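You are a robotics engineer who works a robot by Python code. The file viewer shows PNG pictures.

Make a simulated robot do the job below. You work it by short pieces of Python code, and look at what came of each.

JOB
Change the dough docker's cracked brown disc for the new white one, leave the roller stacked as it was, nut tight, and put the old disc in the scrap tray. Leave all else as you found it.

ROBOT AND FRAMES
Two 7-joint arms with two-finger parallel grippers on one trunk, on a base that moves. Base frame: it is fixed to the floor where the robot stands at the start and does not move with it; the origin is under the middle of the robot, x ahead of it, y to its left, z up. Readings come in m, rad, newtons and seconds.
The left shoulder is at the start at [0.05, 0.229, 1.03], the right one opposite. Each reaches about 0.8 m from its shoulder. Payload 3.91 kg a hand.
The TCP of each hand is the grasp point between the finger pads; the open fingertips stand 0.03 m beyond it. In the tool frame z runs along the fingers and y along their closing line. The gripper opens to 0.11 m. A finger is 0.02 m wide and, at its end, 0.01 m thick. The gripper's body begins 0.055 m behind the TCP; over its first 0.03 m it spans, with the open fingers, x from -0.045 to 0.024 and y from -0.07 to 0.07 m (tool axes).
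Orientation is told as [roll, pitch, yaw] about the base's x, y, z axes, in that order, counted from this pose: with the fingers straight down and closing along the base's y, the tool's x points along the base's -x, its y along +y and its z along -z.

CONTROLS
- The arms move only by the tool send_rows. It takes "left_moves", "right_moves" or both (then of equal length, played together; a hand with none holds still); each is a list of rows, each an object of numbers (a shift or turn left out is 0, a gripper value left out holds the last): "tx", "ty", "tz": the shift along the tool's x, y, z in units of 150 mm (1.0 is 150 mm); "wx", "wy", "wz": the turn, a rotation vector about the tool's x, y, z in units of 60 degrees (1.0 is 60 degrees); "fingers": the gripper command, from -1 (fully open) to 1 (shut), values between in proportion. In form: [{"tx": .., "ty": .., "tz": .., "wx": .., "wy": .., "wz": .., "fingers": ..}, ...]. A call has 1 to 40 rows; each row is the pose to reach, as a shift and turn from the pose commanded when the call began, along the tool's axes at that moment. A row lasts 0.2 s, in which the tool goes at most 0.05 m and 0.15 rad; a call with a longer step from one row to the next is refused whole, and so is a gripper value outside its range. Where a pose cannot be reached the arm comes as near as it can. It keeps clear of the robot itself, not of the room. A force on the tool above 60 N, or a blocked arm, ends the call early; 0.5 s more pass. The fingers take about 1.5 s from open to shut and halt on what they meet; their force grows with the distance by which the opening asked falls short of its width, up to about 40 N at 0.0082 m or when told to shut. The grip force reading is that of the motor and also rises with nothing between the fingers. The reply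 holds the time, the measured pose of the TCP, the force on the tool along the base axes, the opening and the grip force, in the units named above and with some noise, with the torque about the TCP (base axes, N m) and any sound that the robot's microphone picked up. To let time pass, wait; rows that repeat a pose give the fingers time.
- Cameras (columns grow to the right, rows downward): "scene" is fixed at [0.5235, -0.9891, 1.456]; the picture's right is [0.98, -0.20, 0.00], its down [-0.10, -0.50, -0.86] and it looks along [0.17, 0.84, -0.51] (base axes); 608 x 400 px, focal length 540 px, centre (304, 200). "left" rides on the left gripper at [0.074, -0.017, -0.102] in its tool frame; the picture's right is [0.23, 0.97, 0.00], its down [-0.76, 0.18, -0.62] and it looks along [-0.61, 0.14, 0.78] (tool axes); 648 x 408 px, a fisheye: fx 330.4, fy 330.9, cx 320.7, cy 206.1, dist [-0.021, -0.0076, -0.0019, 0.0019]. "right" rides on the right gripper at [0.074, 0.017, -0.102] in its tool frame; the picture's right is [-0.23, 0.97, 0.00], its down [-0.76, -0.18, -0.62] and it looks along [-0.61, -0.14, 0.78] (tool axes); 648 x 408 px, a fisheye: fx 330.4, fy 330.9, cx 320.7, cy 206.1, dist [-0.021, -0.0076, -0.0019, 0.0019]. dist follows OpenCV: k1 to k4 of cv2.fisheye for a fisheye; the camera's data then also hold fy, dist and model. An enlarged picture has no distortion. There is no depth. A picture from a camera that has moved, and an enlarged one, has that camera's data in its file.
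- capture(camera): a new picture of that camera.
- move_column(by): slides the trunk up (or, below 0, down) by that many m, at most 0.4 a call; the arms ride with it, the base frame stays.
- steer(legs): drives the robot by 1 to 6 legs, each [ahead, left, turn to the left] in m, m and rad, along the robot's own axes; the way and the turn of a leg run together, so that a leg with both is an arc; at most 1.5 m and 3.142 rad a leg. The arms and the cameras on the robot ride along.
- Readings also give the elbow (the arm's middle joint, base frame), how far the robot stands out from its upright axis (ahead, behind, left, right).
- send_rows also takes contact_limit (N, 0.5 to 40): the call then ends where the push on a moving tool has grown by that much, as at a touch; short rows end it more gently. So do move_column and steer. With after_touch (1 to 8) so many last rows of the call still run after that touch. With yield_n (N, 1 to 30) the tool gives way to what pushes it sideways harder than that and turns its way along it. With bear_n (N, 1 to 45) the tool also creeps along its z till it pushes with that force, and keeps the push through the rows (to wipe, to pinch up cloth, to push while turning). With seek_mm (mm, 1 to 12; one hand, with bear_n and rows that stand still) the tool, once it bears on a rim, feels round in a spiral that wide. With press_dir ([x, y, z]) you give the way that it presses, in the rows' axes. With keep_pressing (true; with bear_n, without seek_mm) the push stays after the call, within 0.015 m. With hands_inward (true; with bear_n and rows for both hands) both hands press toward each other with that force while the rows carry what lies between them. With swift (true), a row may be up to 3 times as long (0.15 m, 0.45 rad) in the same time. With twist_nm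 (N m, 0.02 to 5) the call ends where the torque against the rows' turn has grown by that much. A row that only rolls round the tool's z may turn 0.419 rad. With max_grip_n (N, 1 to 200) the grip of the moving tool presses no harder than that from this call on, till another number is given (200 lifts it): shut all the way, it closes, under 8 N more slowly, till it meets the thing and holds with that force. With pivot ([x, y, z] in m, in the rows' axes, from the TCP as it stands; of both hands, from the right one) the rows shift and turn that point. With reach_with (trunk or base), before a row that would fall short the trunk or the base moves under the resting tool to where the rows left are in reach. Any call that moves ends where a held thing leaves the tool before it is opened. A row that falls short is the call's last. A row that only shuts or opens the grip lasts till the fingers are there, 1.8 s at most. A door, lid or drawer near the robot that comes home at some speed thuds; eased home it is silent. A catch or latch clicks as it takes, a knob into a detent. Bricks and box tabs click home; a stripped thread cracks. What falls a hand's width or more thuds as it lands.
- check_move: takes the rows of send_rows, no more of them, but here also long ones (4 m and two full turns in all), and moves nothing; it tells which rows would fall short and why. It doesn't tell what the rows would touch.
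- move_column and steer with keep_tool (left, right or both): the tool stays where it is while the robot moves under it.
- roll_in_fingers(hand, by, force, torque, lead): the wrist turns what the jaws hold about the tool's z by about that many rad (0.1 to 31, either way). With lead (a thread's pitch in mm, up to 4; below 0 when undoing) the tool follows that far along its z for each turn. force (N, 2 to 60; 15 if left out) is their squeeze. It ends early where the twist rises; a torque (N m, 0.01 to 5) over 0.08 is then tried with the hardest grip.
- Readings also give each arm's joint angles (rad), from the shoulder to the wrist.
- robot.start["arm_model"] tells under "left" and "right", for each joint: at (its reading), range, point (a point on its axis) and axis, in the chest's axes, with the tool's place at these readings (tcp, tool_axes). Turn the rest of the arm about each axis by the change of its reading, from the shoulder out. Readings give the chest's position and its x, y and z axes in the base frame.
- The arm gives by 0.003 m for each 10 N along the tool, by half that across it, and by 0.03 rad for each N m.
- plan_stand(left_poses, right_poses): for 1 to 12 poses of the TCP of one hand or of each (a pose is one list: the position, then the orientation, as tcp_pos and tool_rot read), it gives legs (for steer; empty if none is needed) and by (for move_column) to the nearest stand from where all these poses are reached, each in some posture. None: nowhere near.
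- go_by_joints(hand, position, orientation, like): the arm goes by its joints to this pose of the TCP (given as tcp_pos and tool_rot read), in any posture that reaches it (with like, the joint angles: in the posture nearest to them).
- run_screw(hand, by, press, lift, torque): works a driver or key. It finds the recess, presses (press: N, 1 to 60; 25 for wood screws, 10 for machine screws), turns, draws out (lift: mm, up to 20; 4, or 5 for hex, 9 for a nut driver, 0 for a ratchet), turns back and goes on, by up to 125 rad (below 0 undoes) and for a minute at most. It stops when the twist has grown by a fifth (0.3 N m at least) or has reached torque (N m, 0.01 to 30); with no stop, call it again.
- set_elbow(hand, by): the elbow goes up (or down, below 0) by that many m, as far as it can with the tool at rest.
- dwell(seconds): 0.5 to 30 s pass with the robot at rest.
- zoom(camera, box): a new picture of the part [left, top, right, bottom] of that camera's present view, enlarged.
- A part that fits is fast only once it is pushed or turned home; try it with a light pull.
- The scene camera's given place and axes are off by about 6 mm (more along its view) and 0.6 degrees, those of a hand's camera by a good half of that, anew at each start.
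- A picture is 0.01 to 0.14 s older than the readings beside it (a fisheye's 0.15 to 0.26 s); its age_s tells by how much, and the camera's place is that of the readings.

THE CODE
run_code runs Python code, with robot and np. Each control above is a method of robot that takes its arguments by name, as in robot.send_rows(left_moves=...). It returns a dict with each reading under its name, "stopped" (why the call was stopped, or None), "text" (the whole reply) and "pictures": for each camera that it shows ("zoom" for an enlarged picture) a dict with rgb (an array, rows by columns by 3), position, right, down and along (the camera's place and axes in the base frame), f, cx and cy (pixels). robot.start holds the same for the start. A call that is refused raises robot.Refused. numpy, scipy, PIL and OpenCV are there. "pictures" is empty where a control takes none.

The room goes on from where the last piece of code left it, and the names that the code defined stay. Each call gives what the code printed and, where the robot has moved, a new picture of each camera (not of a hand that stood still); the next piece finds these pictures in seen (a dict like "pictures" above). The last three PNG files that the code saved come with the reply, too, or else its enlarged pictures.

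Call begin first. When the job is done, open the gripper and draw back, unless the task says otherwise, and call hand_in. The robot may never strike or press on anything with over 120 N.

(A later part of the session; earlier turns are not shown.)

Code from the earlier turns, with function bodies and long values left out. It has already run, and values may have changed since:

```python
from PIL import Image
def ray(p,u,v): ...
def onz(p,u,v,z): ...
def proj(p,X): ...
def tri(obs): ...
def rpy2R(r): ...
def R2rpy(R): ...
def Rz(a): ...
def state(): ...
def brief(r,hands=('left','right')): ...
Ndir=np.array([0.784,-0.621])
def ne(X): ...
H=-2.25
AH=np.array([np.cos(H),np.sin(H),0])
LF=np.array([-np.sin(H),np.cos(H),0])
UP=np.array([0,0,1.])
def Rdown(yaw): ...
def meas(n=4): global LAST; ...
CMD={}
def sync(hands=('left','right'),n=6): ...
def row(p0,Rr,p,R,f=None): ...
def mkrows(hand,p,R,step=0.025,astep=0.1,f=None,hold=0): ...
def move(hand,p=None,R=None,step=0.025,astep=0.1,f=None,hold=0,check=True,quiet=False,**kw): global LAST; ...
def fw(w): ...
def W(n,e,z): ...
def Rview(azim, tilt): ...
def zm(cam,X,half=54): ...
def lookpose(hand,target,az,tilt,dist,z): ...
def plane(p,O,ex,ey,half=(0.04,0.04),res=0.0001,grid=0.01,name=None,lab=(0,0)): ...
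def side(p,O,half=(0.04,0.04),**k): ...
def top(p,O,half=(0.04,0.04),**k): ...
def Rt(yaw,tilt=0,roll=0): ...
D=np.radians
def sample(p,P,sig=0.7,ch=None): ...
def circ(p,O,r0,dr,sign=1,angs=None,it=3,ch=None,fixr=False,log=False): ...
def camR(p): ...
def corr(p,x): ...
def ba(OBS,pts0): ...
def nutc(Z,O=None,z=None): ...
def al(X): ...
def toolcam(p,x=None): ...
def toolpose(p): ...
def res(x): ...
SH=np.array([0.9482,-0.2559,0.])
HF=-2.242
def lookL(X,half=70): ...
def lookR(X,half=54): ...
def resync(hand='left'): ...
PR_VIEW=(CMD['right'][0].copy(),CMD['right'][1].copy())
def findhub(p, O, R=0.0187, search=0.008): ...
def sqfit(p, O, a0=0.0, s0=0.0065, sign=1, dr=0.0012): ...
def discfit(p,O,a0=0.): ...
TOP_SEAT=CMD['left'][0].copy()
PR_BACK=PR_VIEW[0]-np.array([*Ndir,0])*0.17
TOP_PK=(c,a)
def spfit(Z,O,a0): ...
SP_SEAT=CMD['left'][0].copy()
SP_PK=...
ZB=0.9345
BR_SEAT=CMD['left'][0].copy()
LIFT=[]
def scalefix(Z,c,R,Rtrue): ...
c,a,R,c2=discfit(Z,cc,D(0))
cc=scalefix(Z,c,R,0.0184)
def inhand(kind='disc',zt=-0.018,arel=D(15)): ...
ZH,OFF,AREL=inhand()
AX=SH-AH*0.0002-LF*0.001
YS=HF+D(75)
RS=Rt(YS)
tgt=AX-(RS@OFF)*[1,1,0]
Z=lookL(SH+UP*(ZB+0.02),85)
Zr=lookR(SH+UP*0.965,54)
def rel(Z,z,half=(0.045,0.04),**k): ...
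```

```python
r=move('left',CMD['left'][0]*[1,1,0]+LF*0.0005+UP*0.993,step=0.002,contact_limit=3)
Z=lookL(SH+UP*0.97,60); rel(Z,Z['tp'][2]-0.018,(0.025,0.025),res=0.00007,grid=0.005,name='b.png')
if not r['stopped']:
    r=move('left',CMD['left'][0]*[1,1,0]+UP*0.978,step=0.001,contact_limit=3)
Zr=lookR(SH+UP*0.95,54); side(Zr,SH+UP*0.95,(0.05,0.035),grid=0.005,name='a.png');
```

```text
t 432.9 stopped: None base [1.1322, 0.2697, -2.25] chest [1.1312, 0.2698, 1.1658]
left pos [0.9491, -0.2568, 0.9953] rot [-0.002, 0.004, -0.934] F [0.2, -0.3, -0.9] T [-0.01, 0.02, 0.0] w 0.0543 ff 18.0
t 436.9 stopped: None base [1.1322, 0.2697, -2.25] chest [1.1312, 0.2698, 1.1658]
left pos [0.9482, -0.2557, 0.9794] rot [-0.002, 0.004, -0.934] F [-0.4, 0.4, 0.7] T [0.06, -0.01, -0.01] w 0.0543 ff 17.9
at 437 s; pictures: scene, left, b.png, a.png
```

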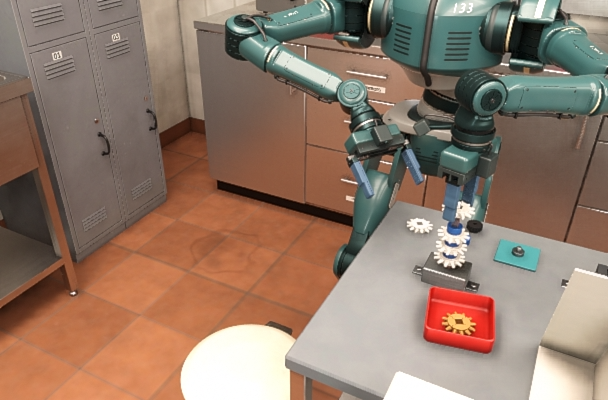

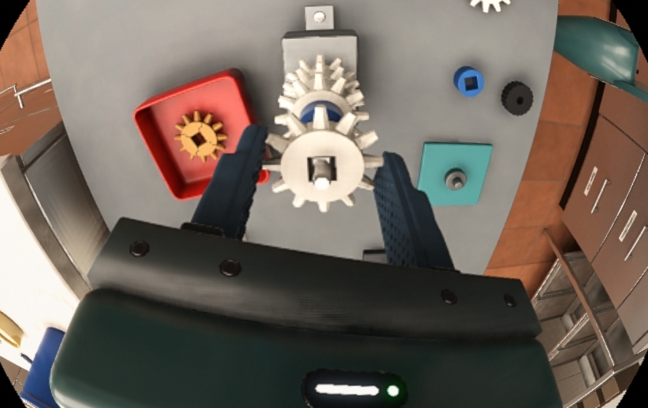

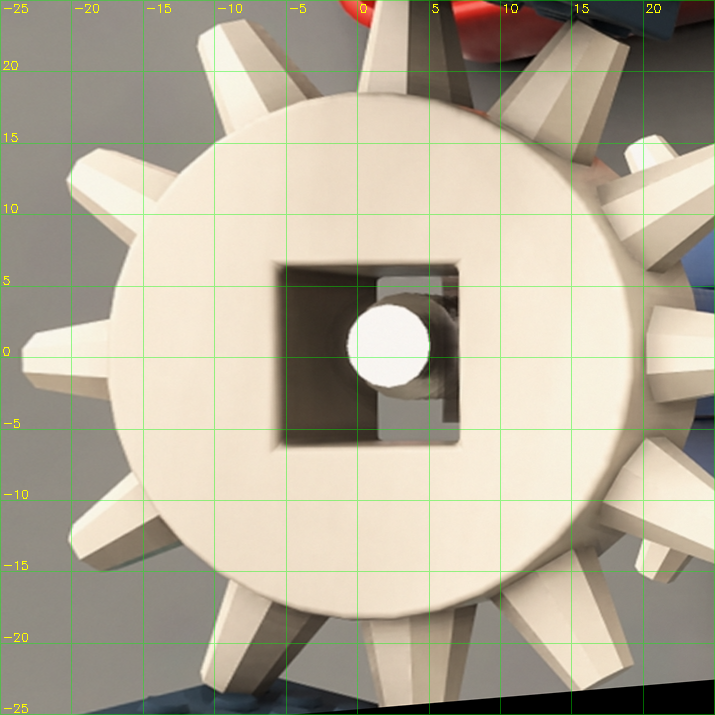

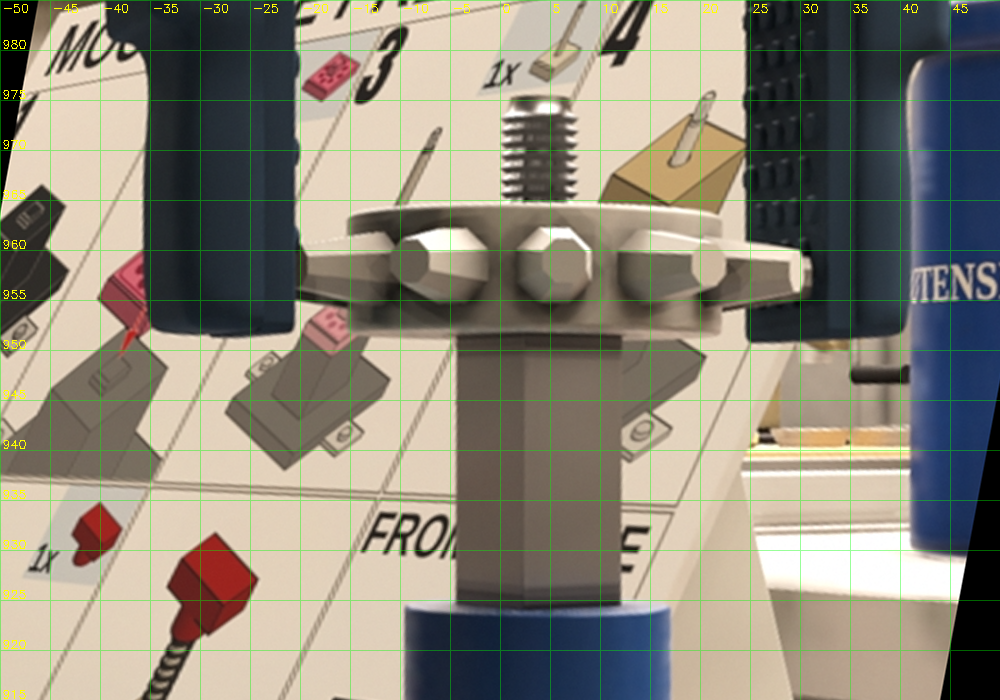

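```python
r=move('left',CMD['left'][0]*[1,1,0]+AH*0.0003+UP*0.958,step=0.0015,contact_limit=3.5)
if not r['stopped']:
    r=move('left',CMD['left'][0]*[1,1,0]+UP*0.947,step=0.0008,contact_limit=3)
Zr=lookR(SH+UP*0.94,54); side(Zr,SH+UP*0.94,(0.05,0.035),grid=0.005,name='a.png');
```

```text
t 440.0 stopped: None base [1.1323, 0.2697, -2.25] chest [1.1314, 0.2698, 1.1658]
left pos [0.9482, -0.256, 0.9591] rot [0.0, 0.002, -0.934] F [2.1, -1.8, 0.5] T [-0.03, -0.06, -0.02] w 0.0543 ff 18.0
!! resynced stopped in row 11 (left hand): the force on the tool changed by as much as was asked; the commanded pose now lies on the row's line, as far along as the tool got
t 442.7 stopped: stopped in row 11 (left hand): the force on the tool changed by as much as was asked; the commanded pose now lies on the row's line, as far along as the tool got base [1.1322, 0.2698, -2.25] chest [1.1312, 0.2699, 1.1657]
left pos [0.9472, -0.2542, 0.9539] rot [-0.002, 0.004, -0.934] F [-1.3, -1.1, 0.7] T [-0.03, -0.01, -0.02] w 0.0543 ff 18.4
at 443 s; pictures: scene, left, a.png
```

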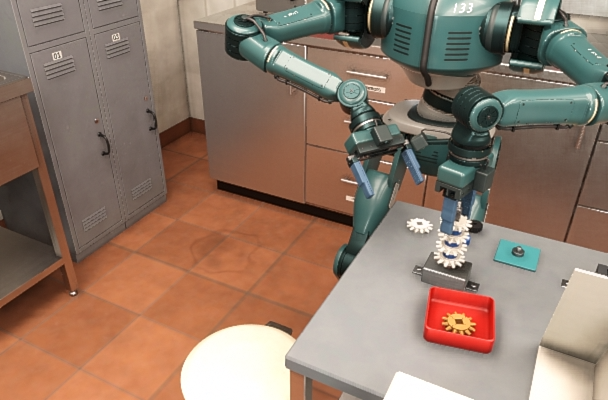

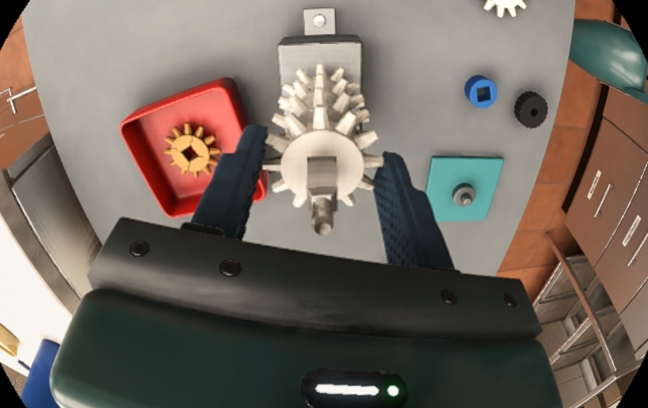

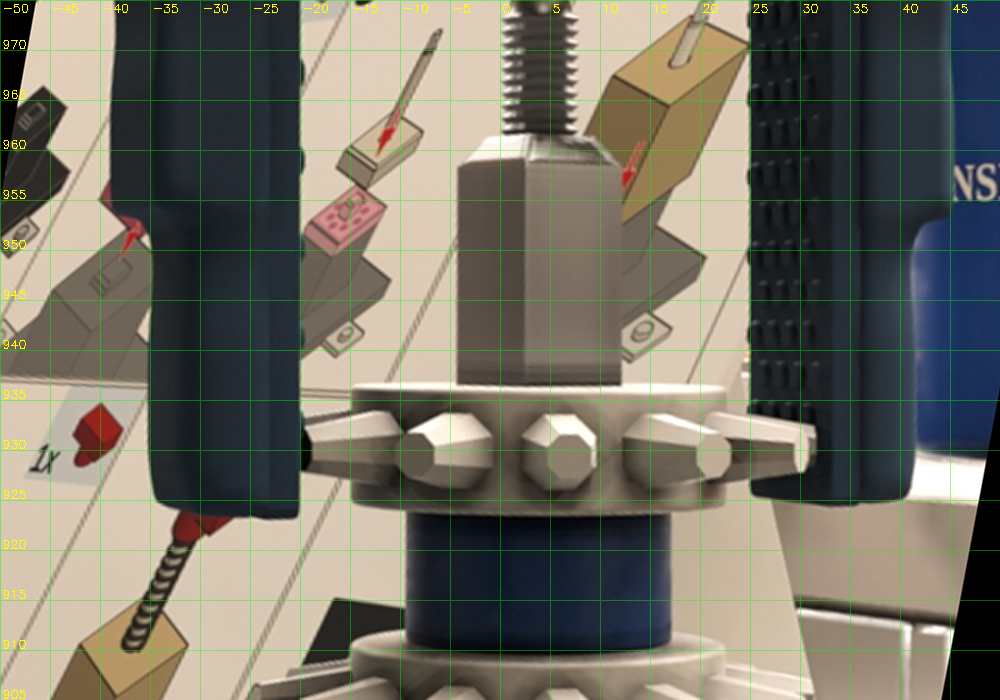

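```python
r=move('left',CMD['left'][0]-UP*0.0004,hold=2,quiet=True)
r=move('left',f=fw(0.075),hold=5)
r=move('left',CMD['left'][0]*[1,1,0]+UP*1.04,step=0.006,contact_limit=4,quiet=True)
Zr=lookR(SH+UP*0.94,54); side(Zr,SH+UP*0.94,(0.05,0.035),grid=0.005,name='a.png')
r=move('right',PR_VIEW[0]-np.array([*Ndir,0])*0.08,quiet=True)
sp=SP_PK[0]*[1,1,0]
r=move('left',sp+UP*1.04,Rt(HF),f=fw(0.048),step=0.02,quiet=True)
r=move('left',sp+UP*0.93,step=0.012,quiet=True)
r=move('left',sp+UP*0.86,step=0.005,contact_limit=5,quiet=True)
Z=lookL(SP_PK[0]); c,a=spfit(Z,SP_PK[0],HF-H+D(15))
r=move('left',CMD['left'][0]+(c-Z['tp'])*[1,1,0]-UP*(Z['tp'][2]-0.8325),step=0.002,contact_limit=3)
Z=lookL(SP_PK[0]); c,a=spfit(Z,c,HF-H+D(15))
```

```text
t 445.1 stopped: None base [1.1322, 0.2697, -2.25] chest [1.1312, 0.2698, 1.1658]
left pos [0.9468, -0.2541, 0.9539] rot [-0.002, 0.004, -0.934] F [-1.0, -0.4, 0.8] T [-0.01, 0.0, 0.01] w 0.075 ff 0.1
rim-tool [ -0.17  -1.75 -46.1 ] R 13.16 1.0 | sq-tool [ -0.07  -1.67 -46.1 ] ang-HF 15.1 side 13.2 1.0
t 463.0 stopped: None base [1.1322, 0.2697, -2.25] chest [1.1312, 0.2698, 1.1662]
left pos [1.0354, -0.1515, 0.8336] rot [0.003, 0.001, -2.24] F [0.2, -0.4, -0.1] T [0.01, -0.02, -0.01] w 0.048 ff 0.0
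rim-tool [ -0.69  -1.02 -18.09] R 12.98 0.94 | sq-tool [ -0.62  -0.96 -18.09] ang-HF 14.9 side 13.06 1.0
at 464 s; pictures: scene, right, left, a.png
```

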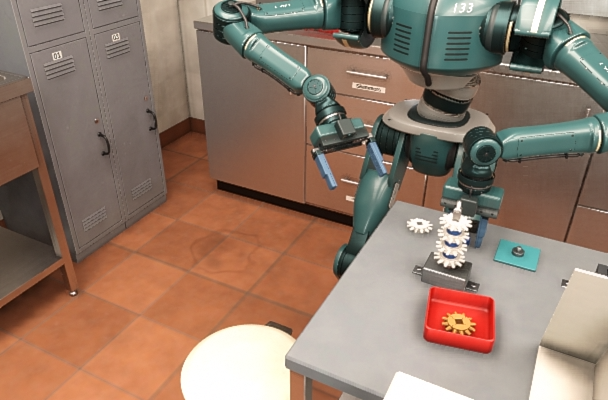

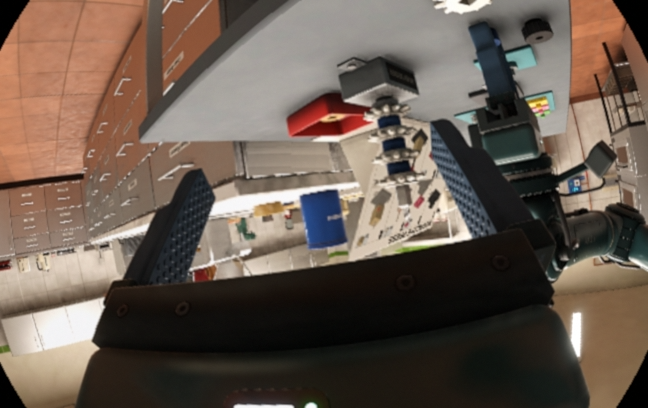

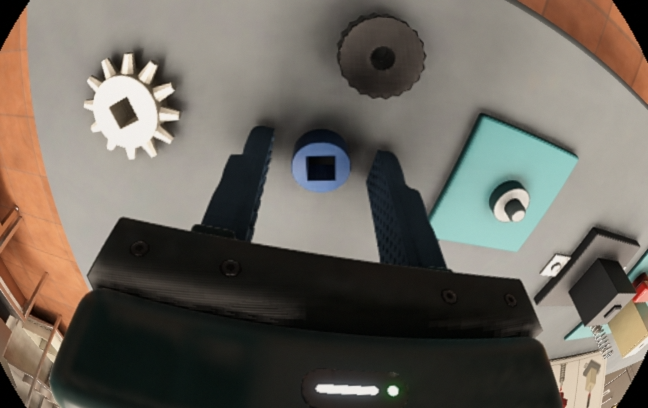

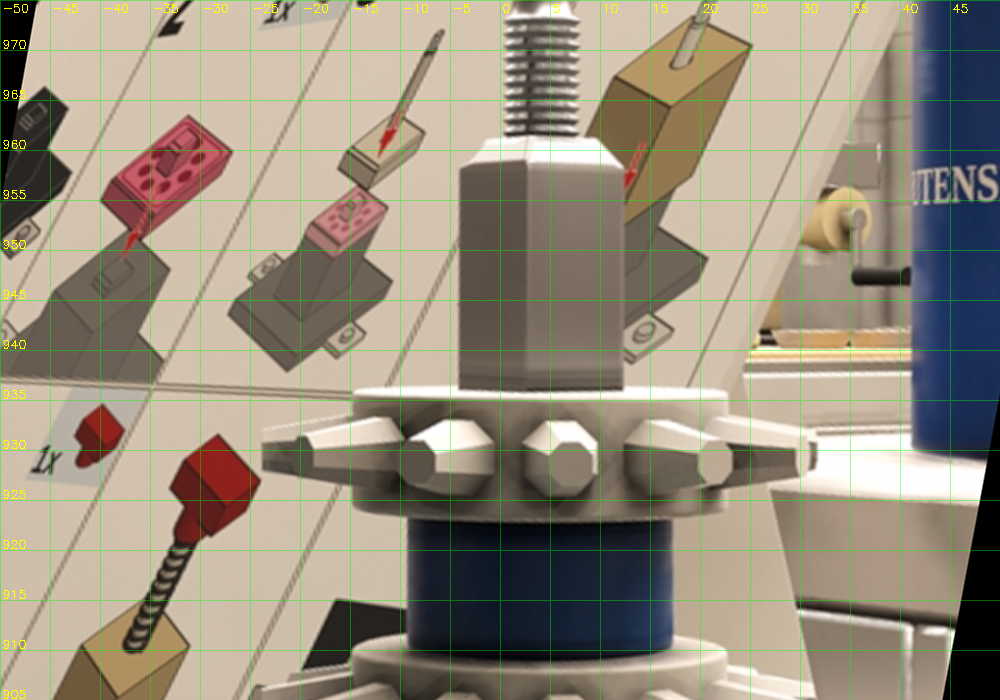

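```python
r=move('left',CMD['left'][0]-LF*0.0007,f=fw(0.034),hold=4,quiet=True)
r=move('left',f=1,hold=8,max_grip_n=20)
r=move('left',CMD['left'][0]+UP*0.03,step=0.004,contact_limit=5,quiet=True)
r=move('left',CMD['left'][0]*[1,1,0]+UP*1.045,step=0.012)
def inhand(kind='disc',zt=-0.018,arel=D(15)):
    p0,Rr=CMD['left']; Z=lookL(p0+UP*zt,70); yw=R2rpy(Z['tR'])[2]; O=Z['tp']+UP*zt
    if kind=='disc': c,a,R,c2=discfit(Z,O,yw+arel-H); cc=scalefix(Z,c,R,0.0184)
    if kind=='sp':
        c,a=spfit(Z,O,yw+arel-H); c2,a,s,q=sqfit(Z,c,a-H,0.0065,dr=0.0008); cc=scalefix(Z,c2,s,0.01312)
    off=Z['tR'].T@(cc-Z['tp']); print('in tool',(off*1000).round(2),'angle rel',np.degrees(a-yw)); return Z,off,a-yw
ZH,OFF,AREL=inhand('sp')
RS=Rt(HF+D(90)-AREL); tgt=AX+LF*0.0003-(RS@OFF)*[1,1,0]
r=move('left',tgt+UP*1.045,RS,step=0.015,quiet=True)
r=move('right',PR_VIEW[0],quiet=True)
r=move('left',tgt+UP*1.010,step=0.004,contact_limit=3)
Z=lookL(SH+UP*(ZB+0.02),85)
Zr=lookR(SH+UP*0.965,54); side(Zr,SH+UP*0.97,(0.05,0.03),grid=0.005,name='a.png')
rel(Z,0.9345,res=0.000125,grid=0.005,name='b.png');
```

```text
t 467.7 stopped: None base [1.1322, 0.2697, -2.25] chest [1.1312, 0.2698, 1.1662]
left pos [1.0338, -0.1506, 0.834] rot [0.003, -0.001, -2.24] F [0.4, 0.3, -0.7] T [0.02, 0.01, 0.03] w 0.0258 ff 18.2
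t 473.3 stopped: None base [1.1322, 0.2698, -2.25] chest [1.1318, 0.271, 1.1697]
left pos [1.0332, -0.1495, 1.0451] rot [0.003, -0.001, -2.24] F [1.2, 0.6, -0.2] T [0.01, 0.0, 0.0] w 0.0258 ff 17.8
rim-tool [ -2.    -0.35 -18.  ] R 12.79 0.9 | sq-tool [ -1.94  -0.39 -18.  ] ang-HF 15.2 side 12.96 0.96
in tool [ 1.09 -0.15 19.48] angle rel 14.950614849504676
t 480.5 stopped: None base [1.1322, 0.2697, -2.25] chest [1.1315, 0.2724, 1.1707]
left pos [0.9494, -0.2575, 1.0095] rot [-0.005, 0.001, -0.93] F [0.2, -0.8, 0.4] T [-0.01, 0.03, 0.0] w 0.0258 ff 18.1
at 481 s; pictures: scene, right, left, a.png, b.png
```

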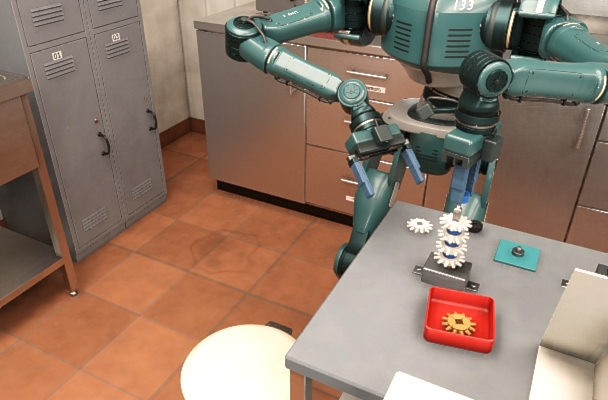

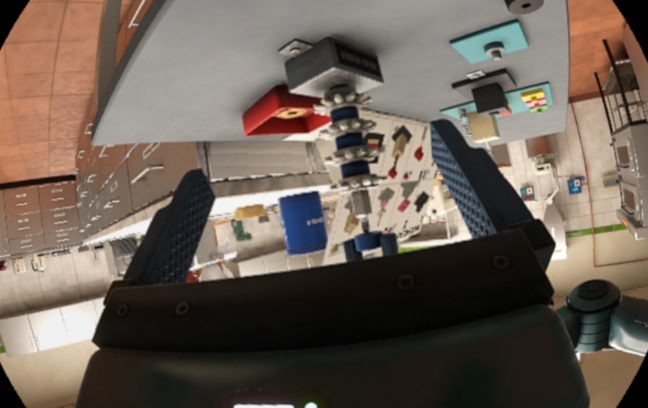

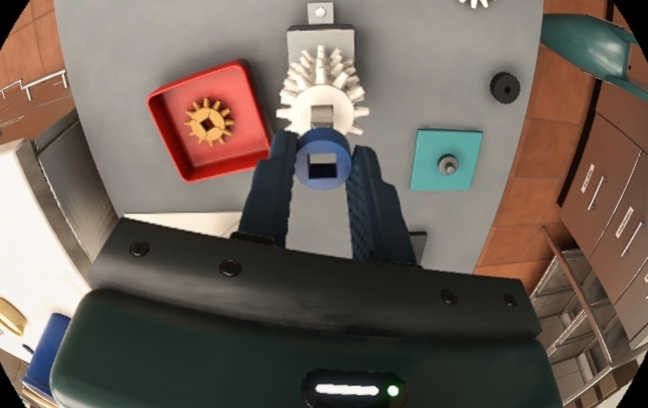

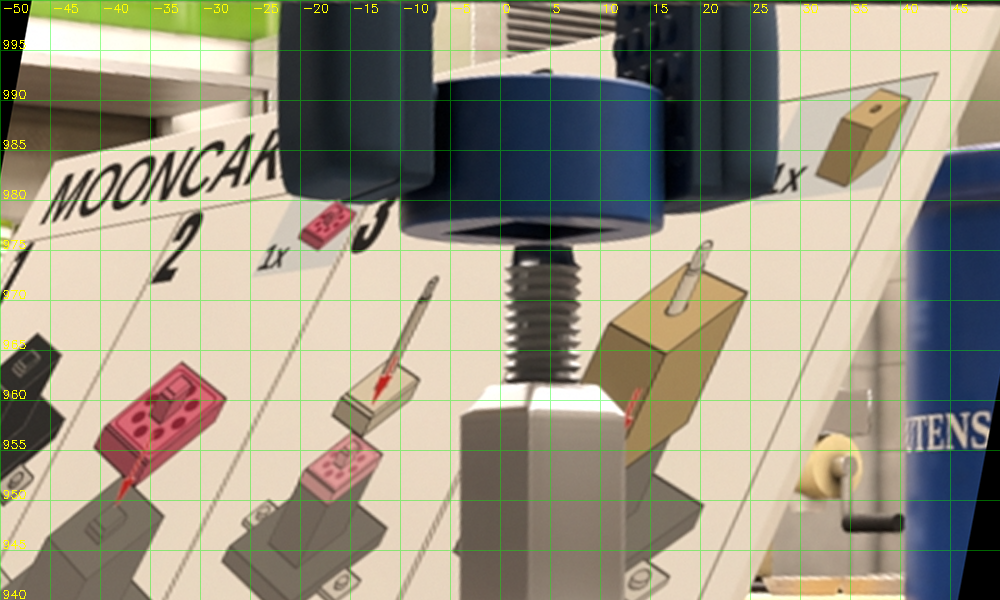

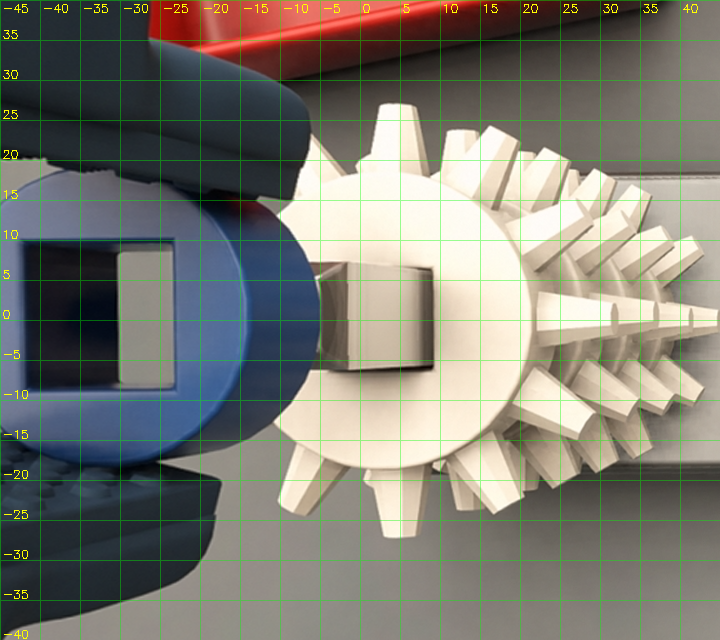

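```python
r=move('left',CMD['left'][0]*[1,1,0]-LF*0.0013+AH*0.0003+UP*0.996,step=0.002,contact_limit=3)
Zr=lookR(SH+UP*0.965,54); side(Zr,SH+UP*0.965,(0.04,0.025),grid=0.005,name='a.png')
if not r['stopped']:
    r=move('left',CMD['left'][0]*[1,1,0]+UP*0.980,step=0.001,contact_limit=3)
if not r['stopped']:
    r=move('left',CMD['left'][0]*[1,1,0]+UP*0.962,step=0.001,contact_limit=3.5)
Zr=lookR(SH+UP*0.95,54); side(Zr,SH+UP*0.95,(0.05,0.035),grid=0.005,name='b.png');
```

```text
t 483.0 stopped: None base [1.1322, 0.2697, -2.25] chest [1.1315, 0.2723, 1.1707]
left pos [0.948, -0.2556, 0.9971] rot [-0.005, 0.001, -0.93] F [0.1, -0.4, 0.4] T [-0.02, -0.02, 0.02] w 0.0258 ff 18.1
!! resynced stopped in row 17 (left hand): the force on the tool changed by as much as was asked; the commanded pose now lies on the row's line, as far along as the tool got
t 486.8 stopped: stopped in row 17 (left hand): the force on the tool changed by as much as was asked; the commanded pose now lies on the row's line, as far along as the tool got base [1.1322, 0.2697, -2.25] chest [1.1319, 0.2707, 1.1676]
left pos [0.9487, -0.2568, 0.9817] rot [0.0, 0.0, -0.933] F [-1.2, -0.2, 0.9] T [0.03, -0.01, 0.0] w 0.0258 ff 18.1
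at 487 s; pictures: scene, left, a.png, b.png
```

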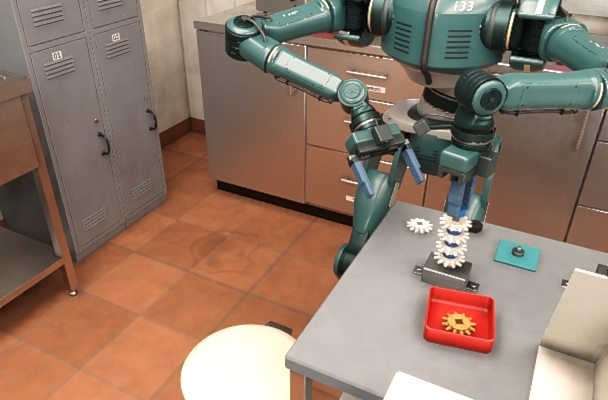

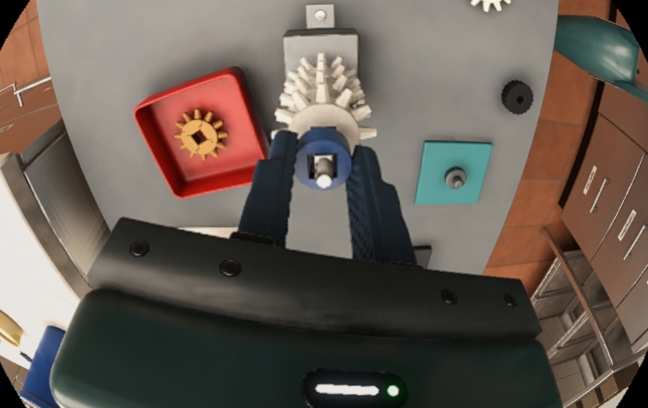

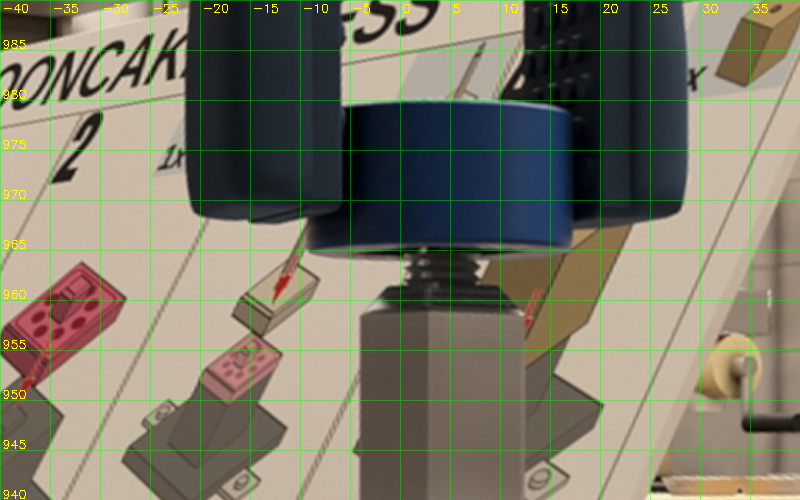

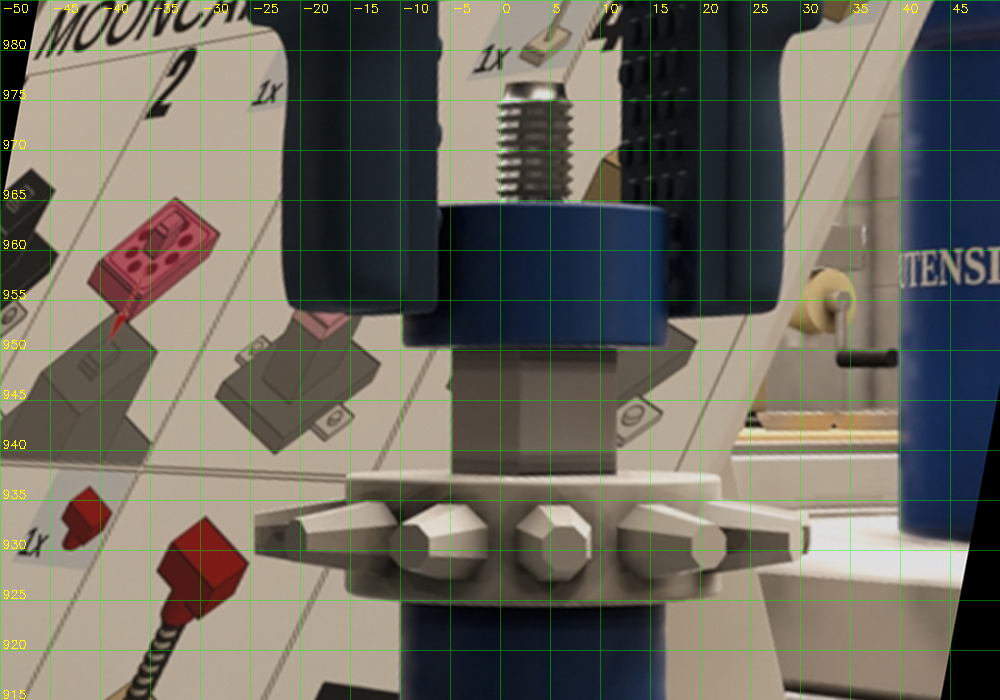

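```python
r=move('left',CMD['left'][0]*[1,1,0]+UP*0.963,step=0.001,contact_limit=4)
r=robot.dwell(seconds=0.8); brief(r,['left'])
Zr=lookR(SH+UP*0.95,54); side(Zr,SH+UP*0.95,(0.05,0.035),grid=0.005,name='b.png');
```

```text
!! resynced stopped in row 15 (left hand): the force on the tool changed by as much as was asked; the commanded pose now lies on the row's line, as far along as the tool got
t 490.3 stopped: stopped in row 15 (left hand): the force on the tool changed by as much as was asked; the commanded pose now lies on the row's line, as far along as the tool got base [1.1322, 0.2697, -2.25] chest [1.1319, 0.2707, 1.1676]
left pos [0.9481, -0.2567, 0.9693] rot [0.0, 0.0, -0.933] F [0.5, 0.1, 0.2] T [-0.02, 0.0, 0.03] w 0.0258 ff 17.7
t 491.1 stopped: None base [1.1322, 0.2697, -2.25] chest [1.1319, 0.2707, 1.1676]
left pos [0.9481, -0.2567, 0.9693] rot [0.0, 0.0, -0.933] F [0.4, -1.1, 0.2] T [0.01, 0.02, 0.0] w 0.0258 ff 17.6
at 491 s; pictures: scene, left, b.png
```

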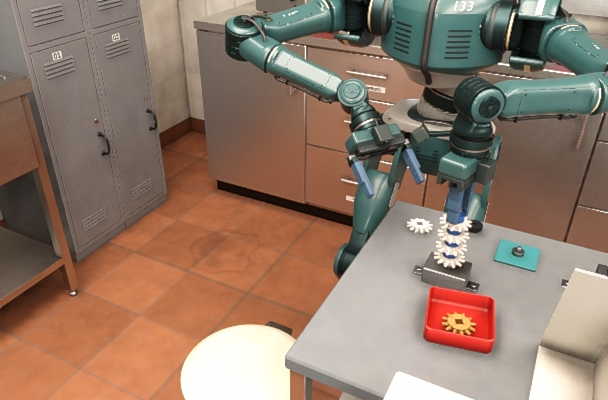

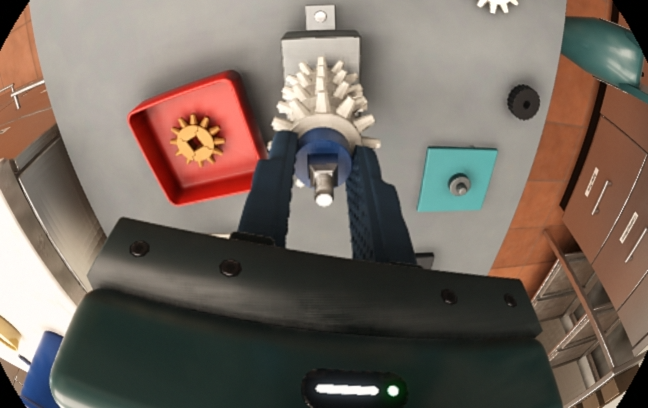

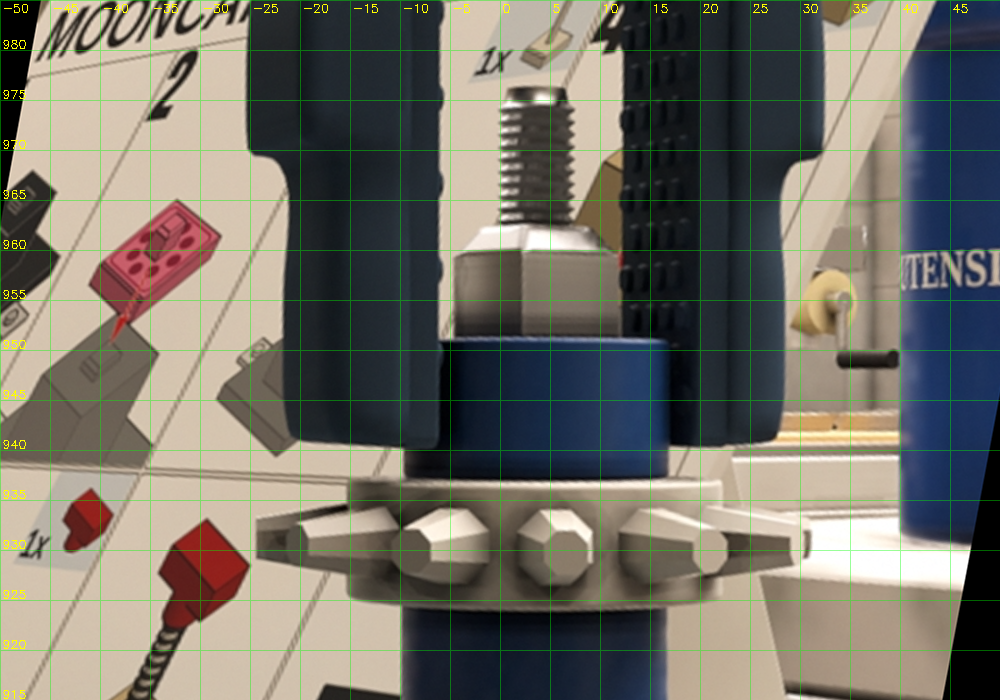

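```python
r=move('left',f=fw(0.05),hold=5)
r=move('left',CMD['left'][0]*[1,1,0]+UP*1.04,step=0.006,contact_limit=4,quiet=True)
r=move('right',PR_BACK,quiet=True)
tp=TOP_PK[0]*[1,1,0]; a=TOP_PK[1]
r=move('left',tp+UP*1.04,Rt(a+D(75)),f=fw(0.078),step=0.02,quiet=True)
r=move('left',tp+UP*0.90,step=0.012,quiet=True)
r=move('left',tp+UP*0.86,step=0.005,contact_limit=5,quiet=True)
Z=lookL(TOP_PK[0],75); c,a,R,c2=discfit(Z,TOP_PK[0],a-H); cc=scalefix(Z,c,R,0.0184); print(cc)
r=move('left',CMD['left'][0]+(c-Z['tp'])*[1,1,0]-UP*(Z['tp'][2]-0.8315),Rt(a+D(75)),step=0.002,contact_limit=3)
Z=lookL(TOP_PK[0],75); c,a,R,c2=discfit(Z,c,a-H); cc=scalefix(Z,c,R,0.0184); print(al(cc-Z['tp']))
```

```text
t 492.9 stopped: None base [1.1322, 0.2697, -2.25] chest [1.1319, 0.2706, 1.1676]
left pos [0.9481, -0.2567, 0.9693] rot [0.0, 0.0, -0.933] F [0.1, -0.1, -0.2] T [0.0, 0.05, 0.0] w 0.0498 ff 0.1
hub-tool [  0.95   1.55 -48.79] R 18.54 0.96 | sq-tool [  0.91   1.55 -48.79] ang-HF -60.3 side 12.85 0.97
[ 0.9644 -0.0811  0.8131]
!! resynced stopped in row 15 (left hand): the force on the tool changed by as much as was asked; the commanded pose now lies on the row's line, as far along as the tool got
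t 510.2 stopped: stopped in row 15 (left hand): the force on the tool changed by as much as was asked; the commanded pose now lies on the row's line, as far along as the tool got base [1.1322, 0.2697, -2.25] chest [1.1307, 0.2712, 1.1647]
left pos [0.9635, -0.0807, 0.8298] rot [-0.005, -0.004, -1.985] F [-0.2, -0.3, -0.4] T [-0.01, -0.01, 0.0] w 0.0777 ff 0.1
hub-tool [ -1.13  -0.04 -17.36] R 18.19 0.97 | sq-tool [ -1.14  -0.07 -17.36] ang-HF -60.3 side 12.65 0.97
[ -0.3423   0.3962 -18.7825]
at 511 s; pictures: scene, right, left, 666_zoom.png, 671_zoom.png
```

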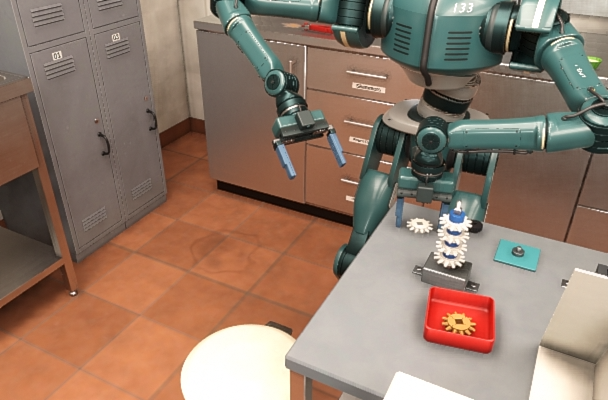

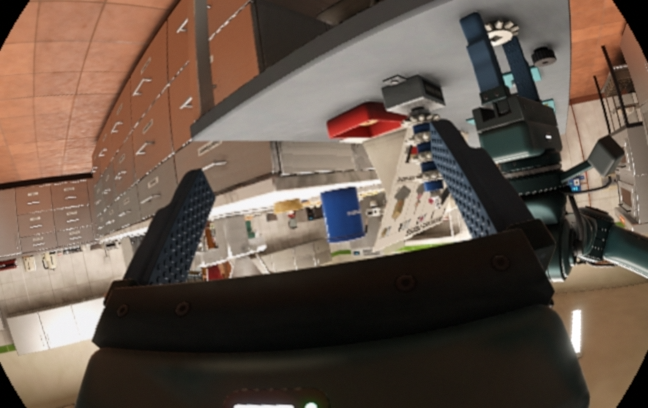

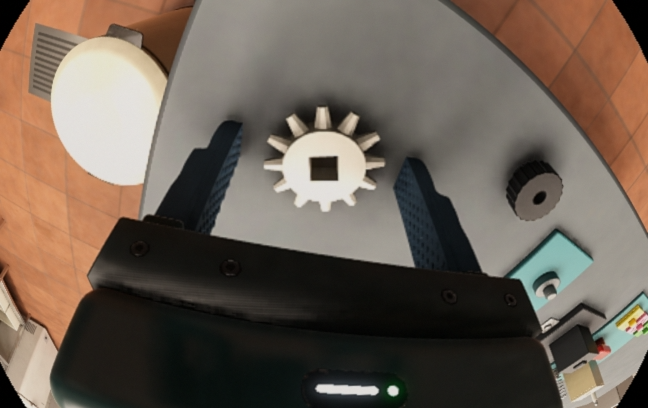

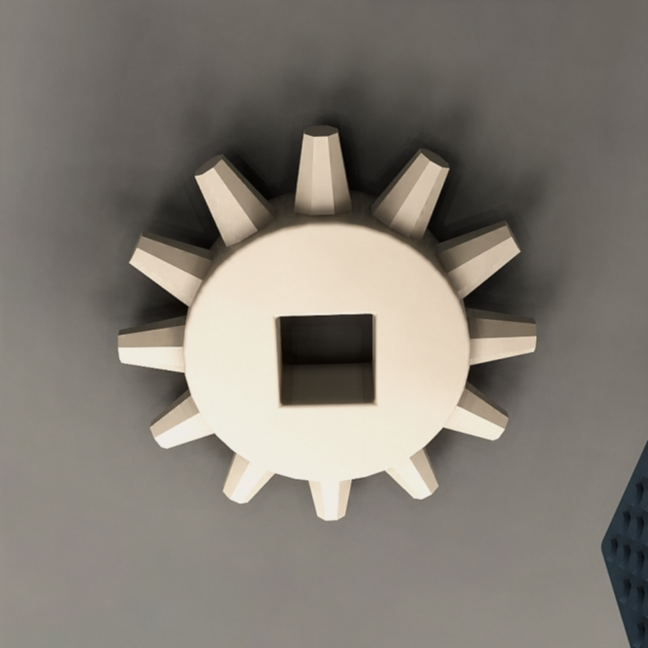

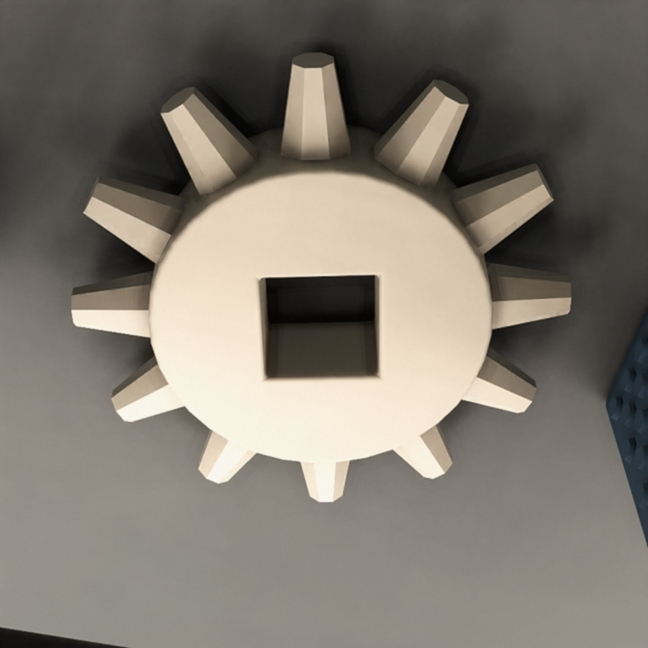

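```python
r=move('left',CMD['left'][0]+UP*0.0004,f=fw(0.062),hold=4,quiet=True)
r=move('left',f=1,hold=8,max_grip_n=20)
r=move('left',CMD['left'][0]+UP*0.03,step=0.004,contact_limit=5,quiet=True)
r=move('left',CMD['left'][0]*[1,1,0]+UP*1.045,step=0.012)
ZH,OFF,AREL=inhand('disc')
RS=Rt(HF+D(90)-AREL); tgt=AX-(RS@OFF)*[1,1,0]
r=move('left',tgt+UP*1.045,RS,step=0.015,quiet=True)
r=move('right',PR_VIEW[0],quiet=True)
r=move('left',tgt+UP*1.009,step=0.004,contact_limit=3)
Z=lookL(SH+UP*(ZB+0.02),85)
Zr=lookR(SH+UP*0.965,54); side(Zr,SH+UP*0.97,(0.05,0.03),grid=0.005,name='a.png')
rel(Z,0.9345,res=0.000125,grid=0.005,name='b.png');
```

```text
t 514.7 stopped: None base [1.1322, 0.2697, -2.25] chest [1.1307, 0.2711, 1.1647]
left pos [0.9635, -0.0807, 0.8299] rot [-0.007, -0.004, -1.985] F [0.2, 0.0, -0.5] T [0.0, 0.02, -0.04] w 0.054 ff 19.1
t 520.3 stopped: None base [1.1322, 0.2698, -2.25] chest [1.1307, 0.2712, 1.1647]
left pos [0.9629, -0.0821, 1.0463] rot [-0.004, -0.003, -1.982] F [-0.2, -0.3, 0.7] T [-0.01, 0.0, -0.01] w 0.054 ff 19.4
hub-tool [ -0.61  -0.61 -18.  ] R 18.23 0.91 | sq-tool [ -0.63  -0.64 -18.  ] ang-HF 29.8 side 12.73 0.88
in tool [ 0.11 -0.19 19.11] angle rel 14.884289543523797
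t 527.9 stopped: None base [1.1322, 0.2697, -2.25] chest [1.1318, 0.2711, 1.1668]
left pos [0.9494, -0.2581, 1.0107] rot [0.002, 0.0, -0.932] F [0.4, 0.0, -0.4] T [0.01, -0.02, 0.0] w 0.054 ff 19.4
at 528 s; pictures: scene, right, left, a.png, b.png
```

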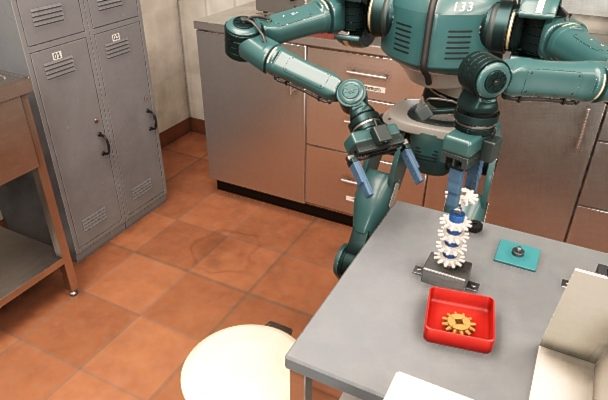

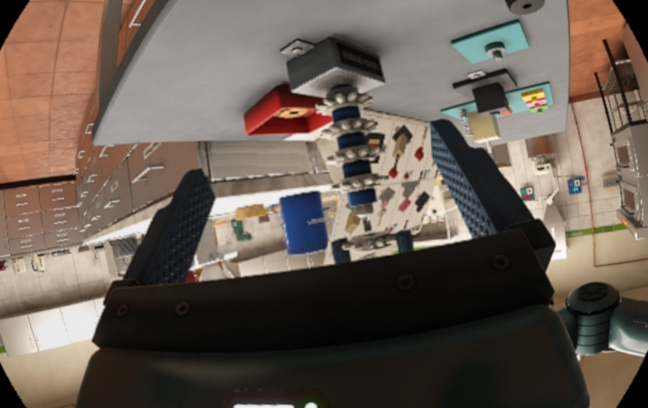

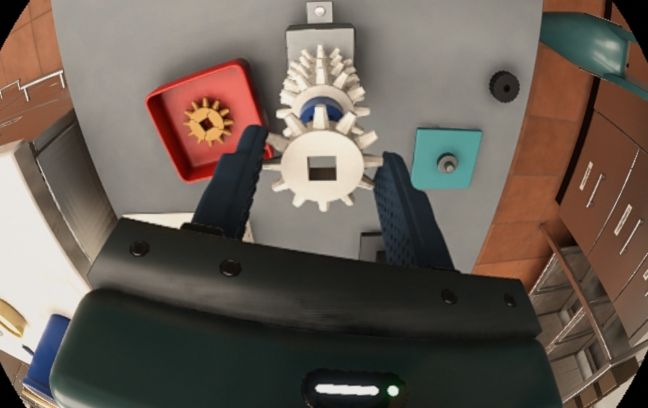

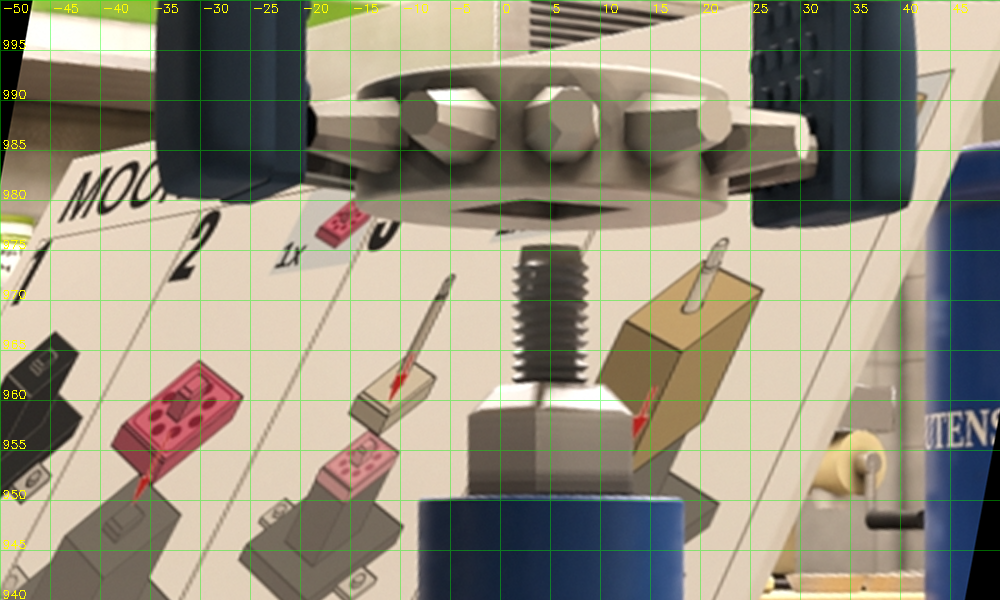

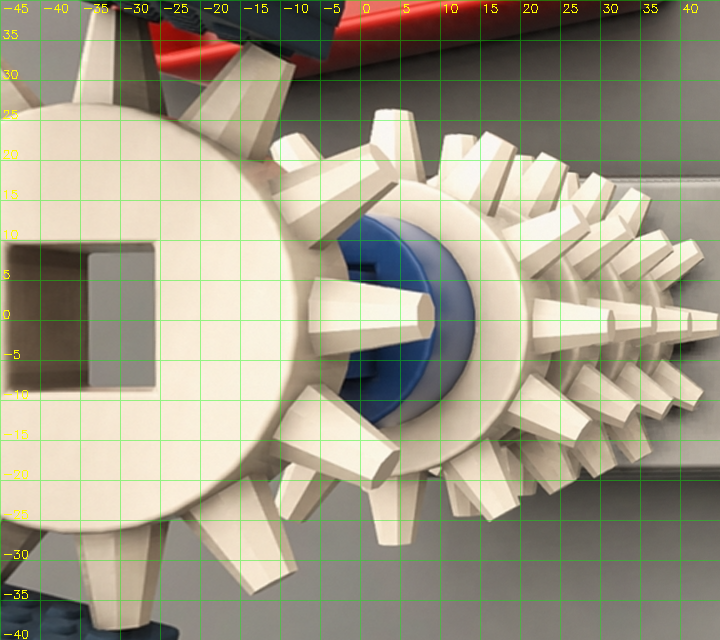

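```python
r=move('left',CMD['left'][0]*[1,1,0]-LF*0.0017-AH*0.0006+UP*0.9935,step=0.002,contact_limit=3)
Z=lookL(SH+UP*0.97,60); rel(Z,0.9735,(0.025,0.025),res=0.00007,grid=0.005,name='b.png'); print(Z['tp'])
Zr=lookR(SH+UP*0.965,54); side(Zr,SH+UP*0.965,(0.04,0.025),grid=0.005,name='a.png');
```

```text
t 530.5 stopped: None base [1.1322, 0.2697, -2.25] chest [1.1318, 0.2711, 1.1667]
left pos [0.9476, -0.2571, 0.9932] rot [0.001, 0.001, -0.931] F [0.0, 0.5, -0.1] T [-0.03, 0.02, -0.01] w 0.054 ff 19.7
[ 0.9482 -0.2545  0.9933]
at 531 s; pictures: scene, left, b.png, a.png
```

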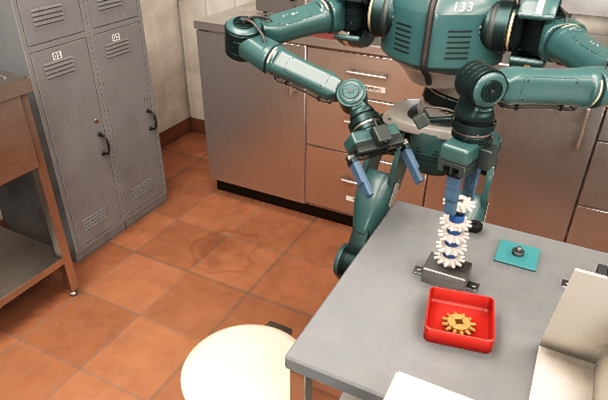

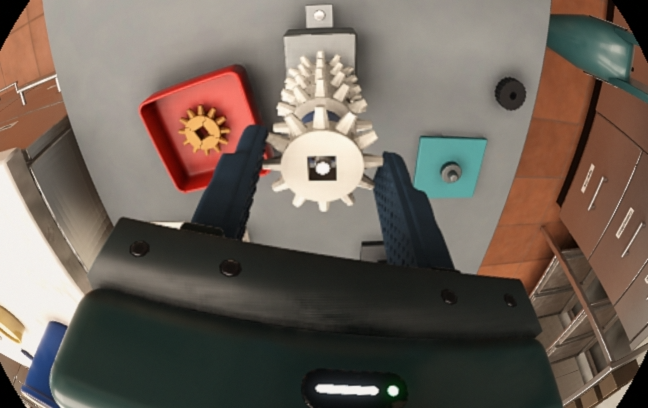

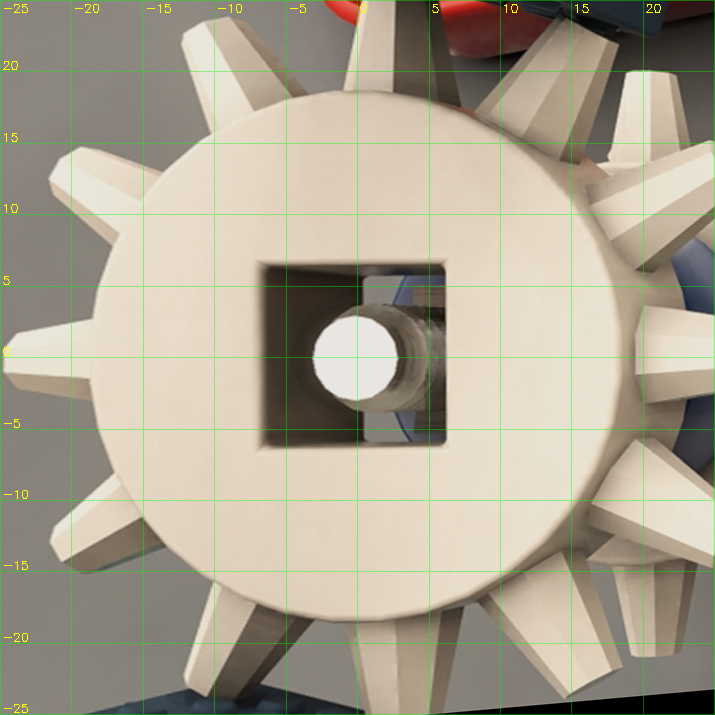

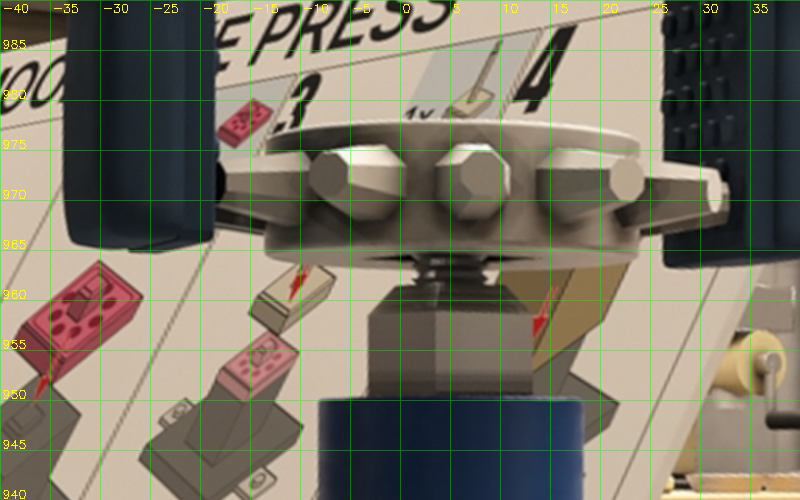

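```python
r=move('left',CMD['left'][0]*[1,1,0]+UP*0.974,step=0.001,contact_limit=3.5)
r=robot.dwell(seconds=0.8); brief(r,['left'])
Zr=lookR(SH+UP*0.955,54); side(Zr,SH+UP*0.955,(0.05,0.035),grid=0.005,name='b.png');
```

```text
!! resynced stopped in row 18 (left hand): the force on the tool changed by as much as was asked; the commanded pose now lies on the row's line, as far along as the tool got
t 535.1 stopped: stopped in row 18 (left hand): the force on the tool changed by as much as was asked; the commanded pose now lies on the row's line, as far along as the tool got base [1.1322, 0.2697, -2.25] chest [1.1318, 0.2712, 1.1667]
left pos [0.9472, -0.2558, 0.9796] rot [0.001, 0.001, -0.931] F [0.1, 0.3, 0.7] T [0.0, 0.02, -0.03] w 0.054 ff 19.0
t 535.9 stopped: None base [1.1322, 0.2697, -2.25] chest [1.1318, 0.2712, 1.1667]
left pos [0.9472, -0.2557, 0.9796] rot [0.001, 0.001, -0.931] F [0.2, 0.6, 1.3] T [-0.02, 0.02, -0.01] w 0.054 ff 18.7
at 536 s; pictures: scene, left, b.png
```

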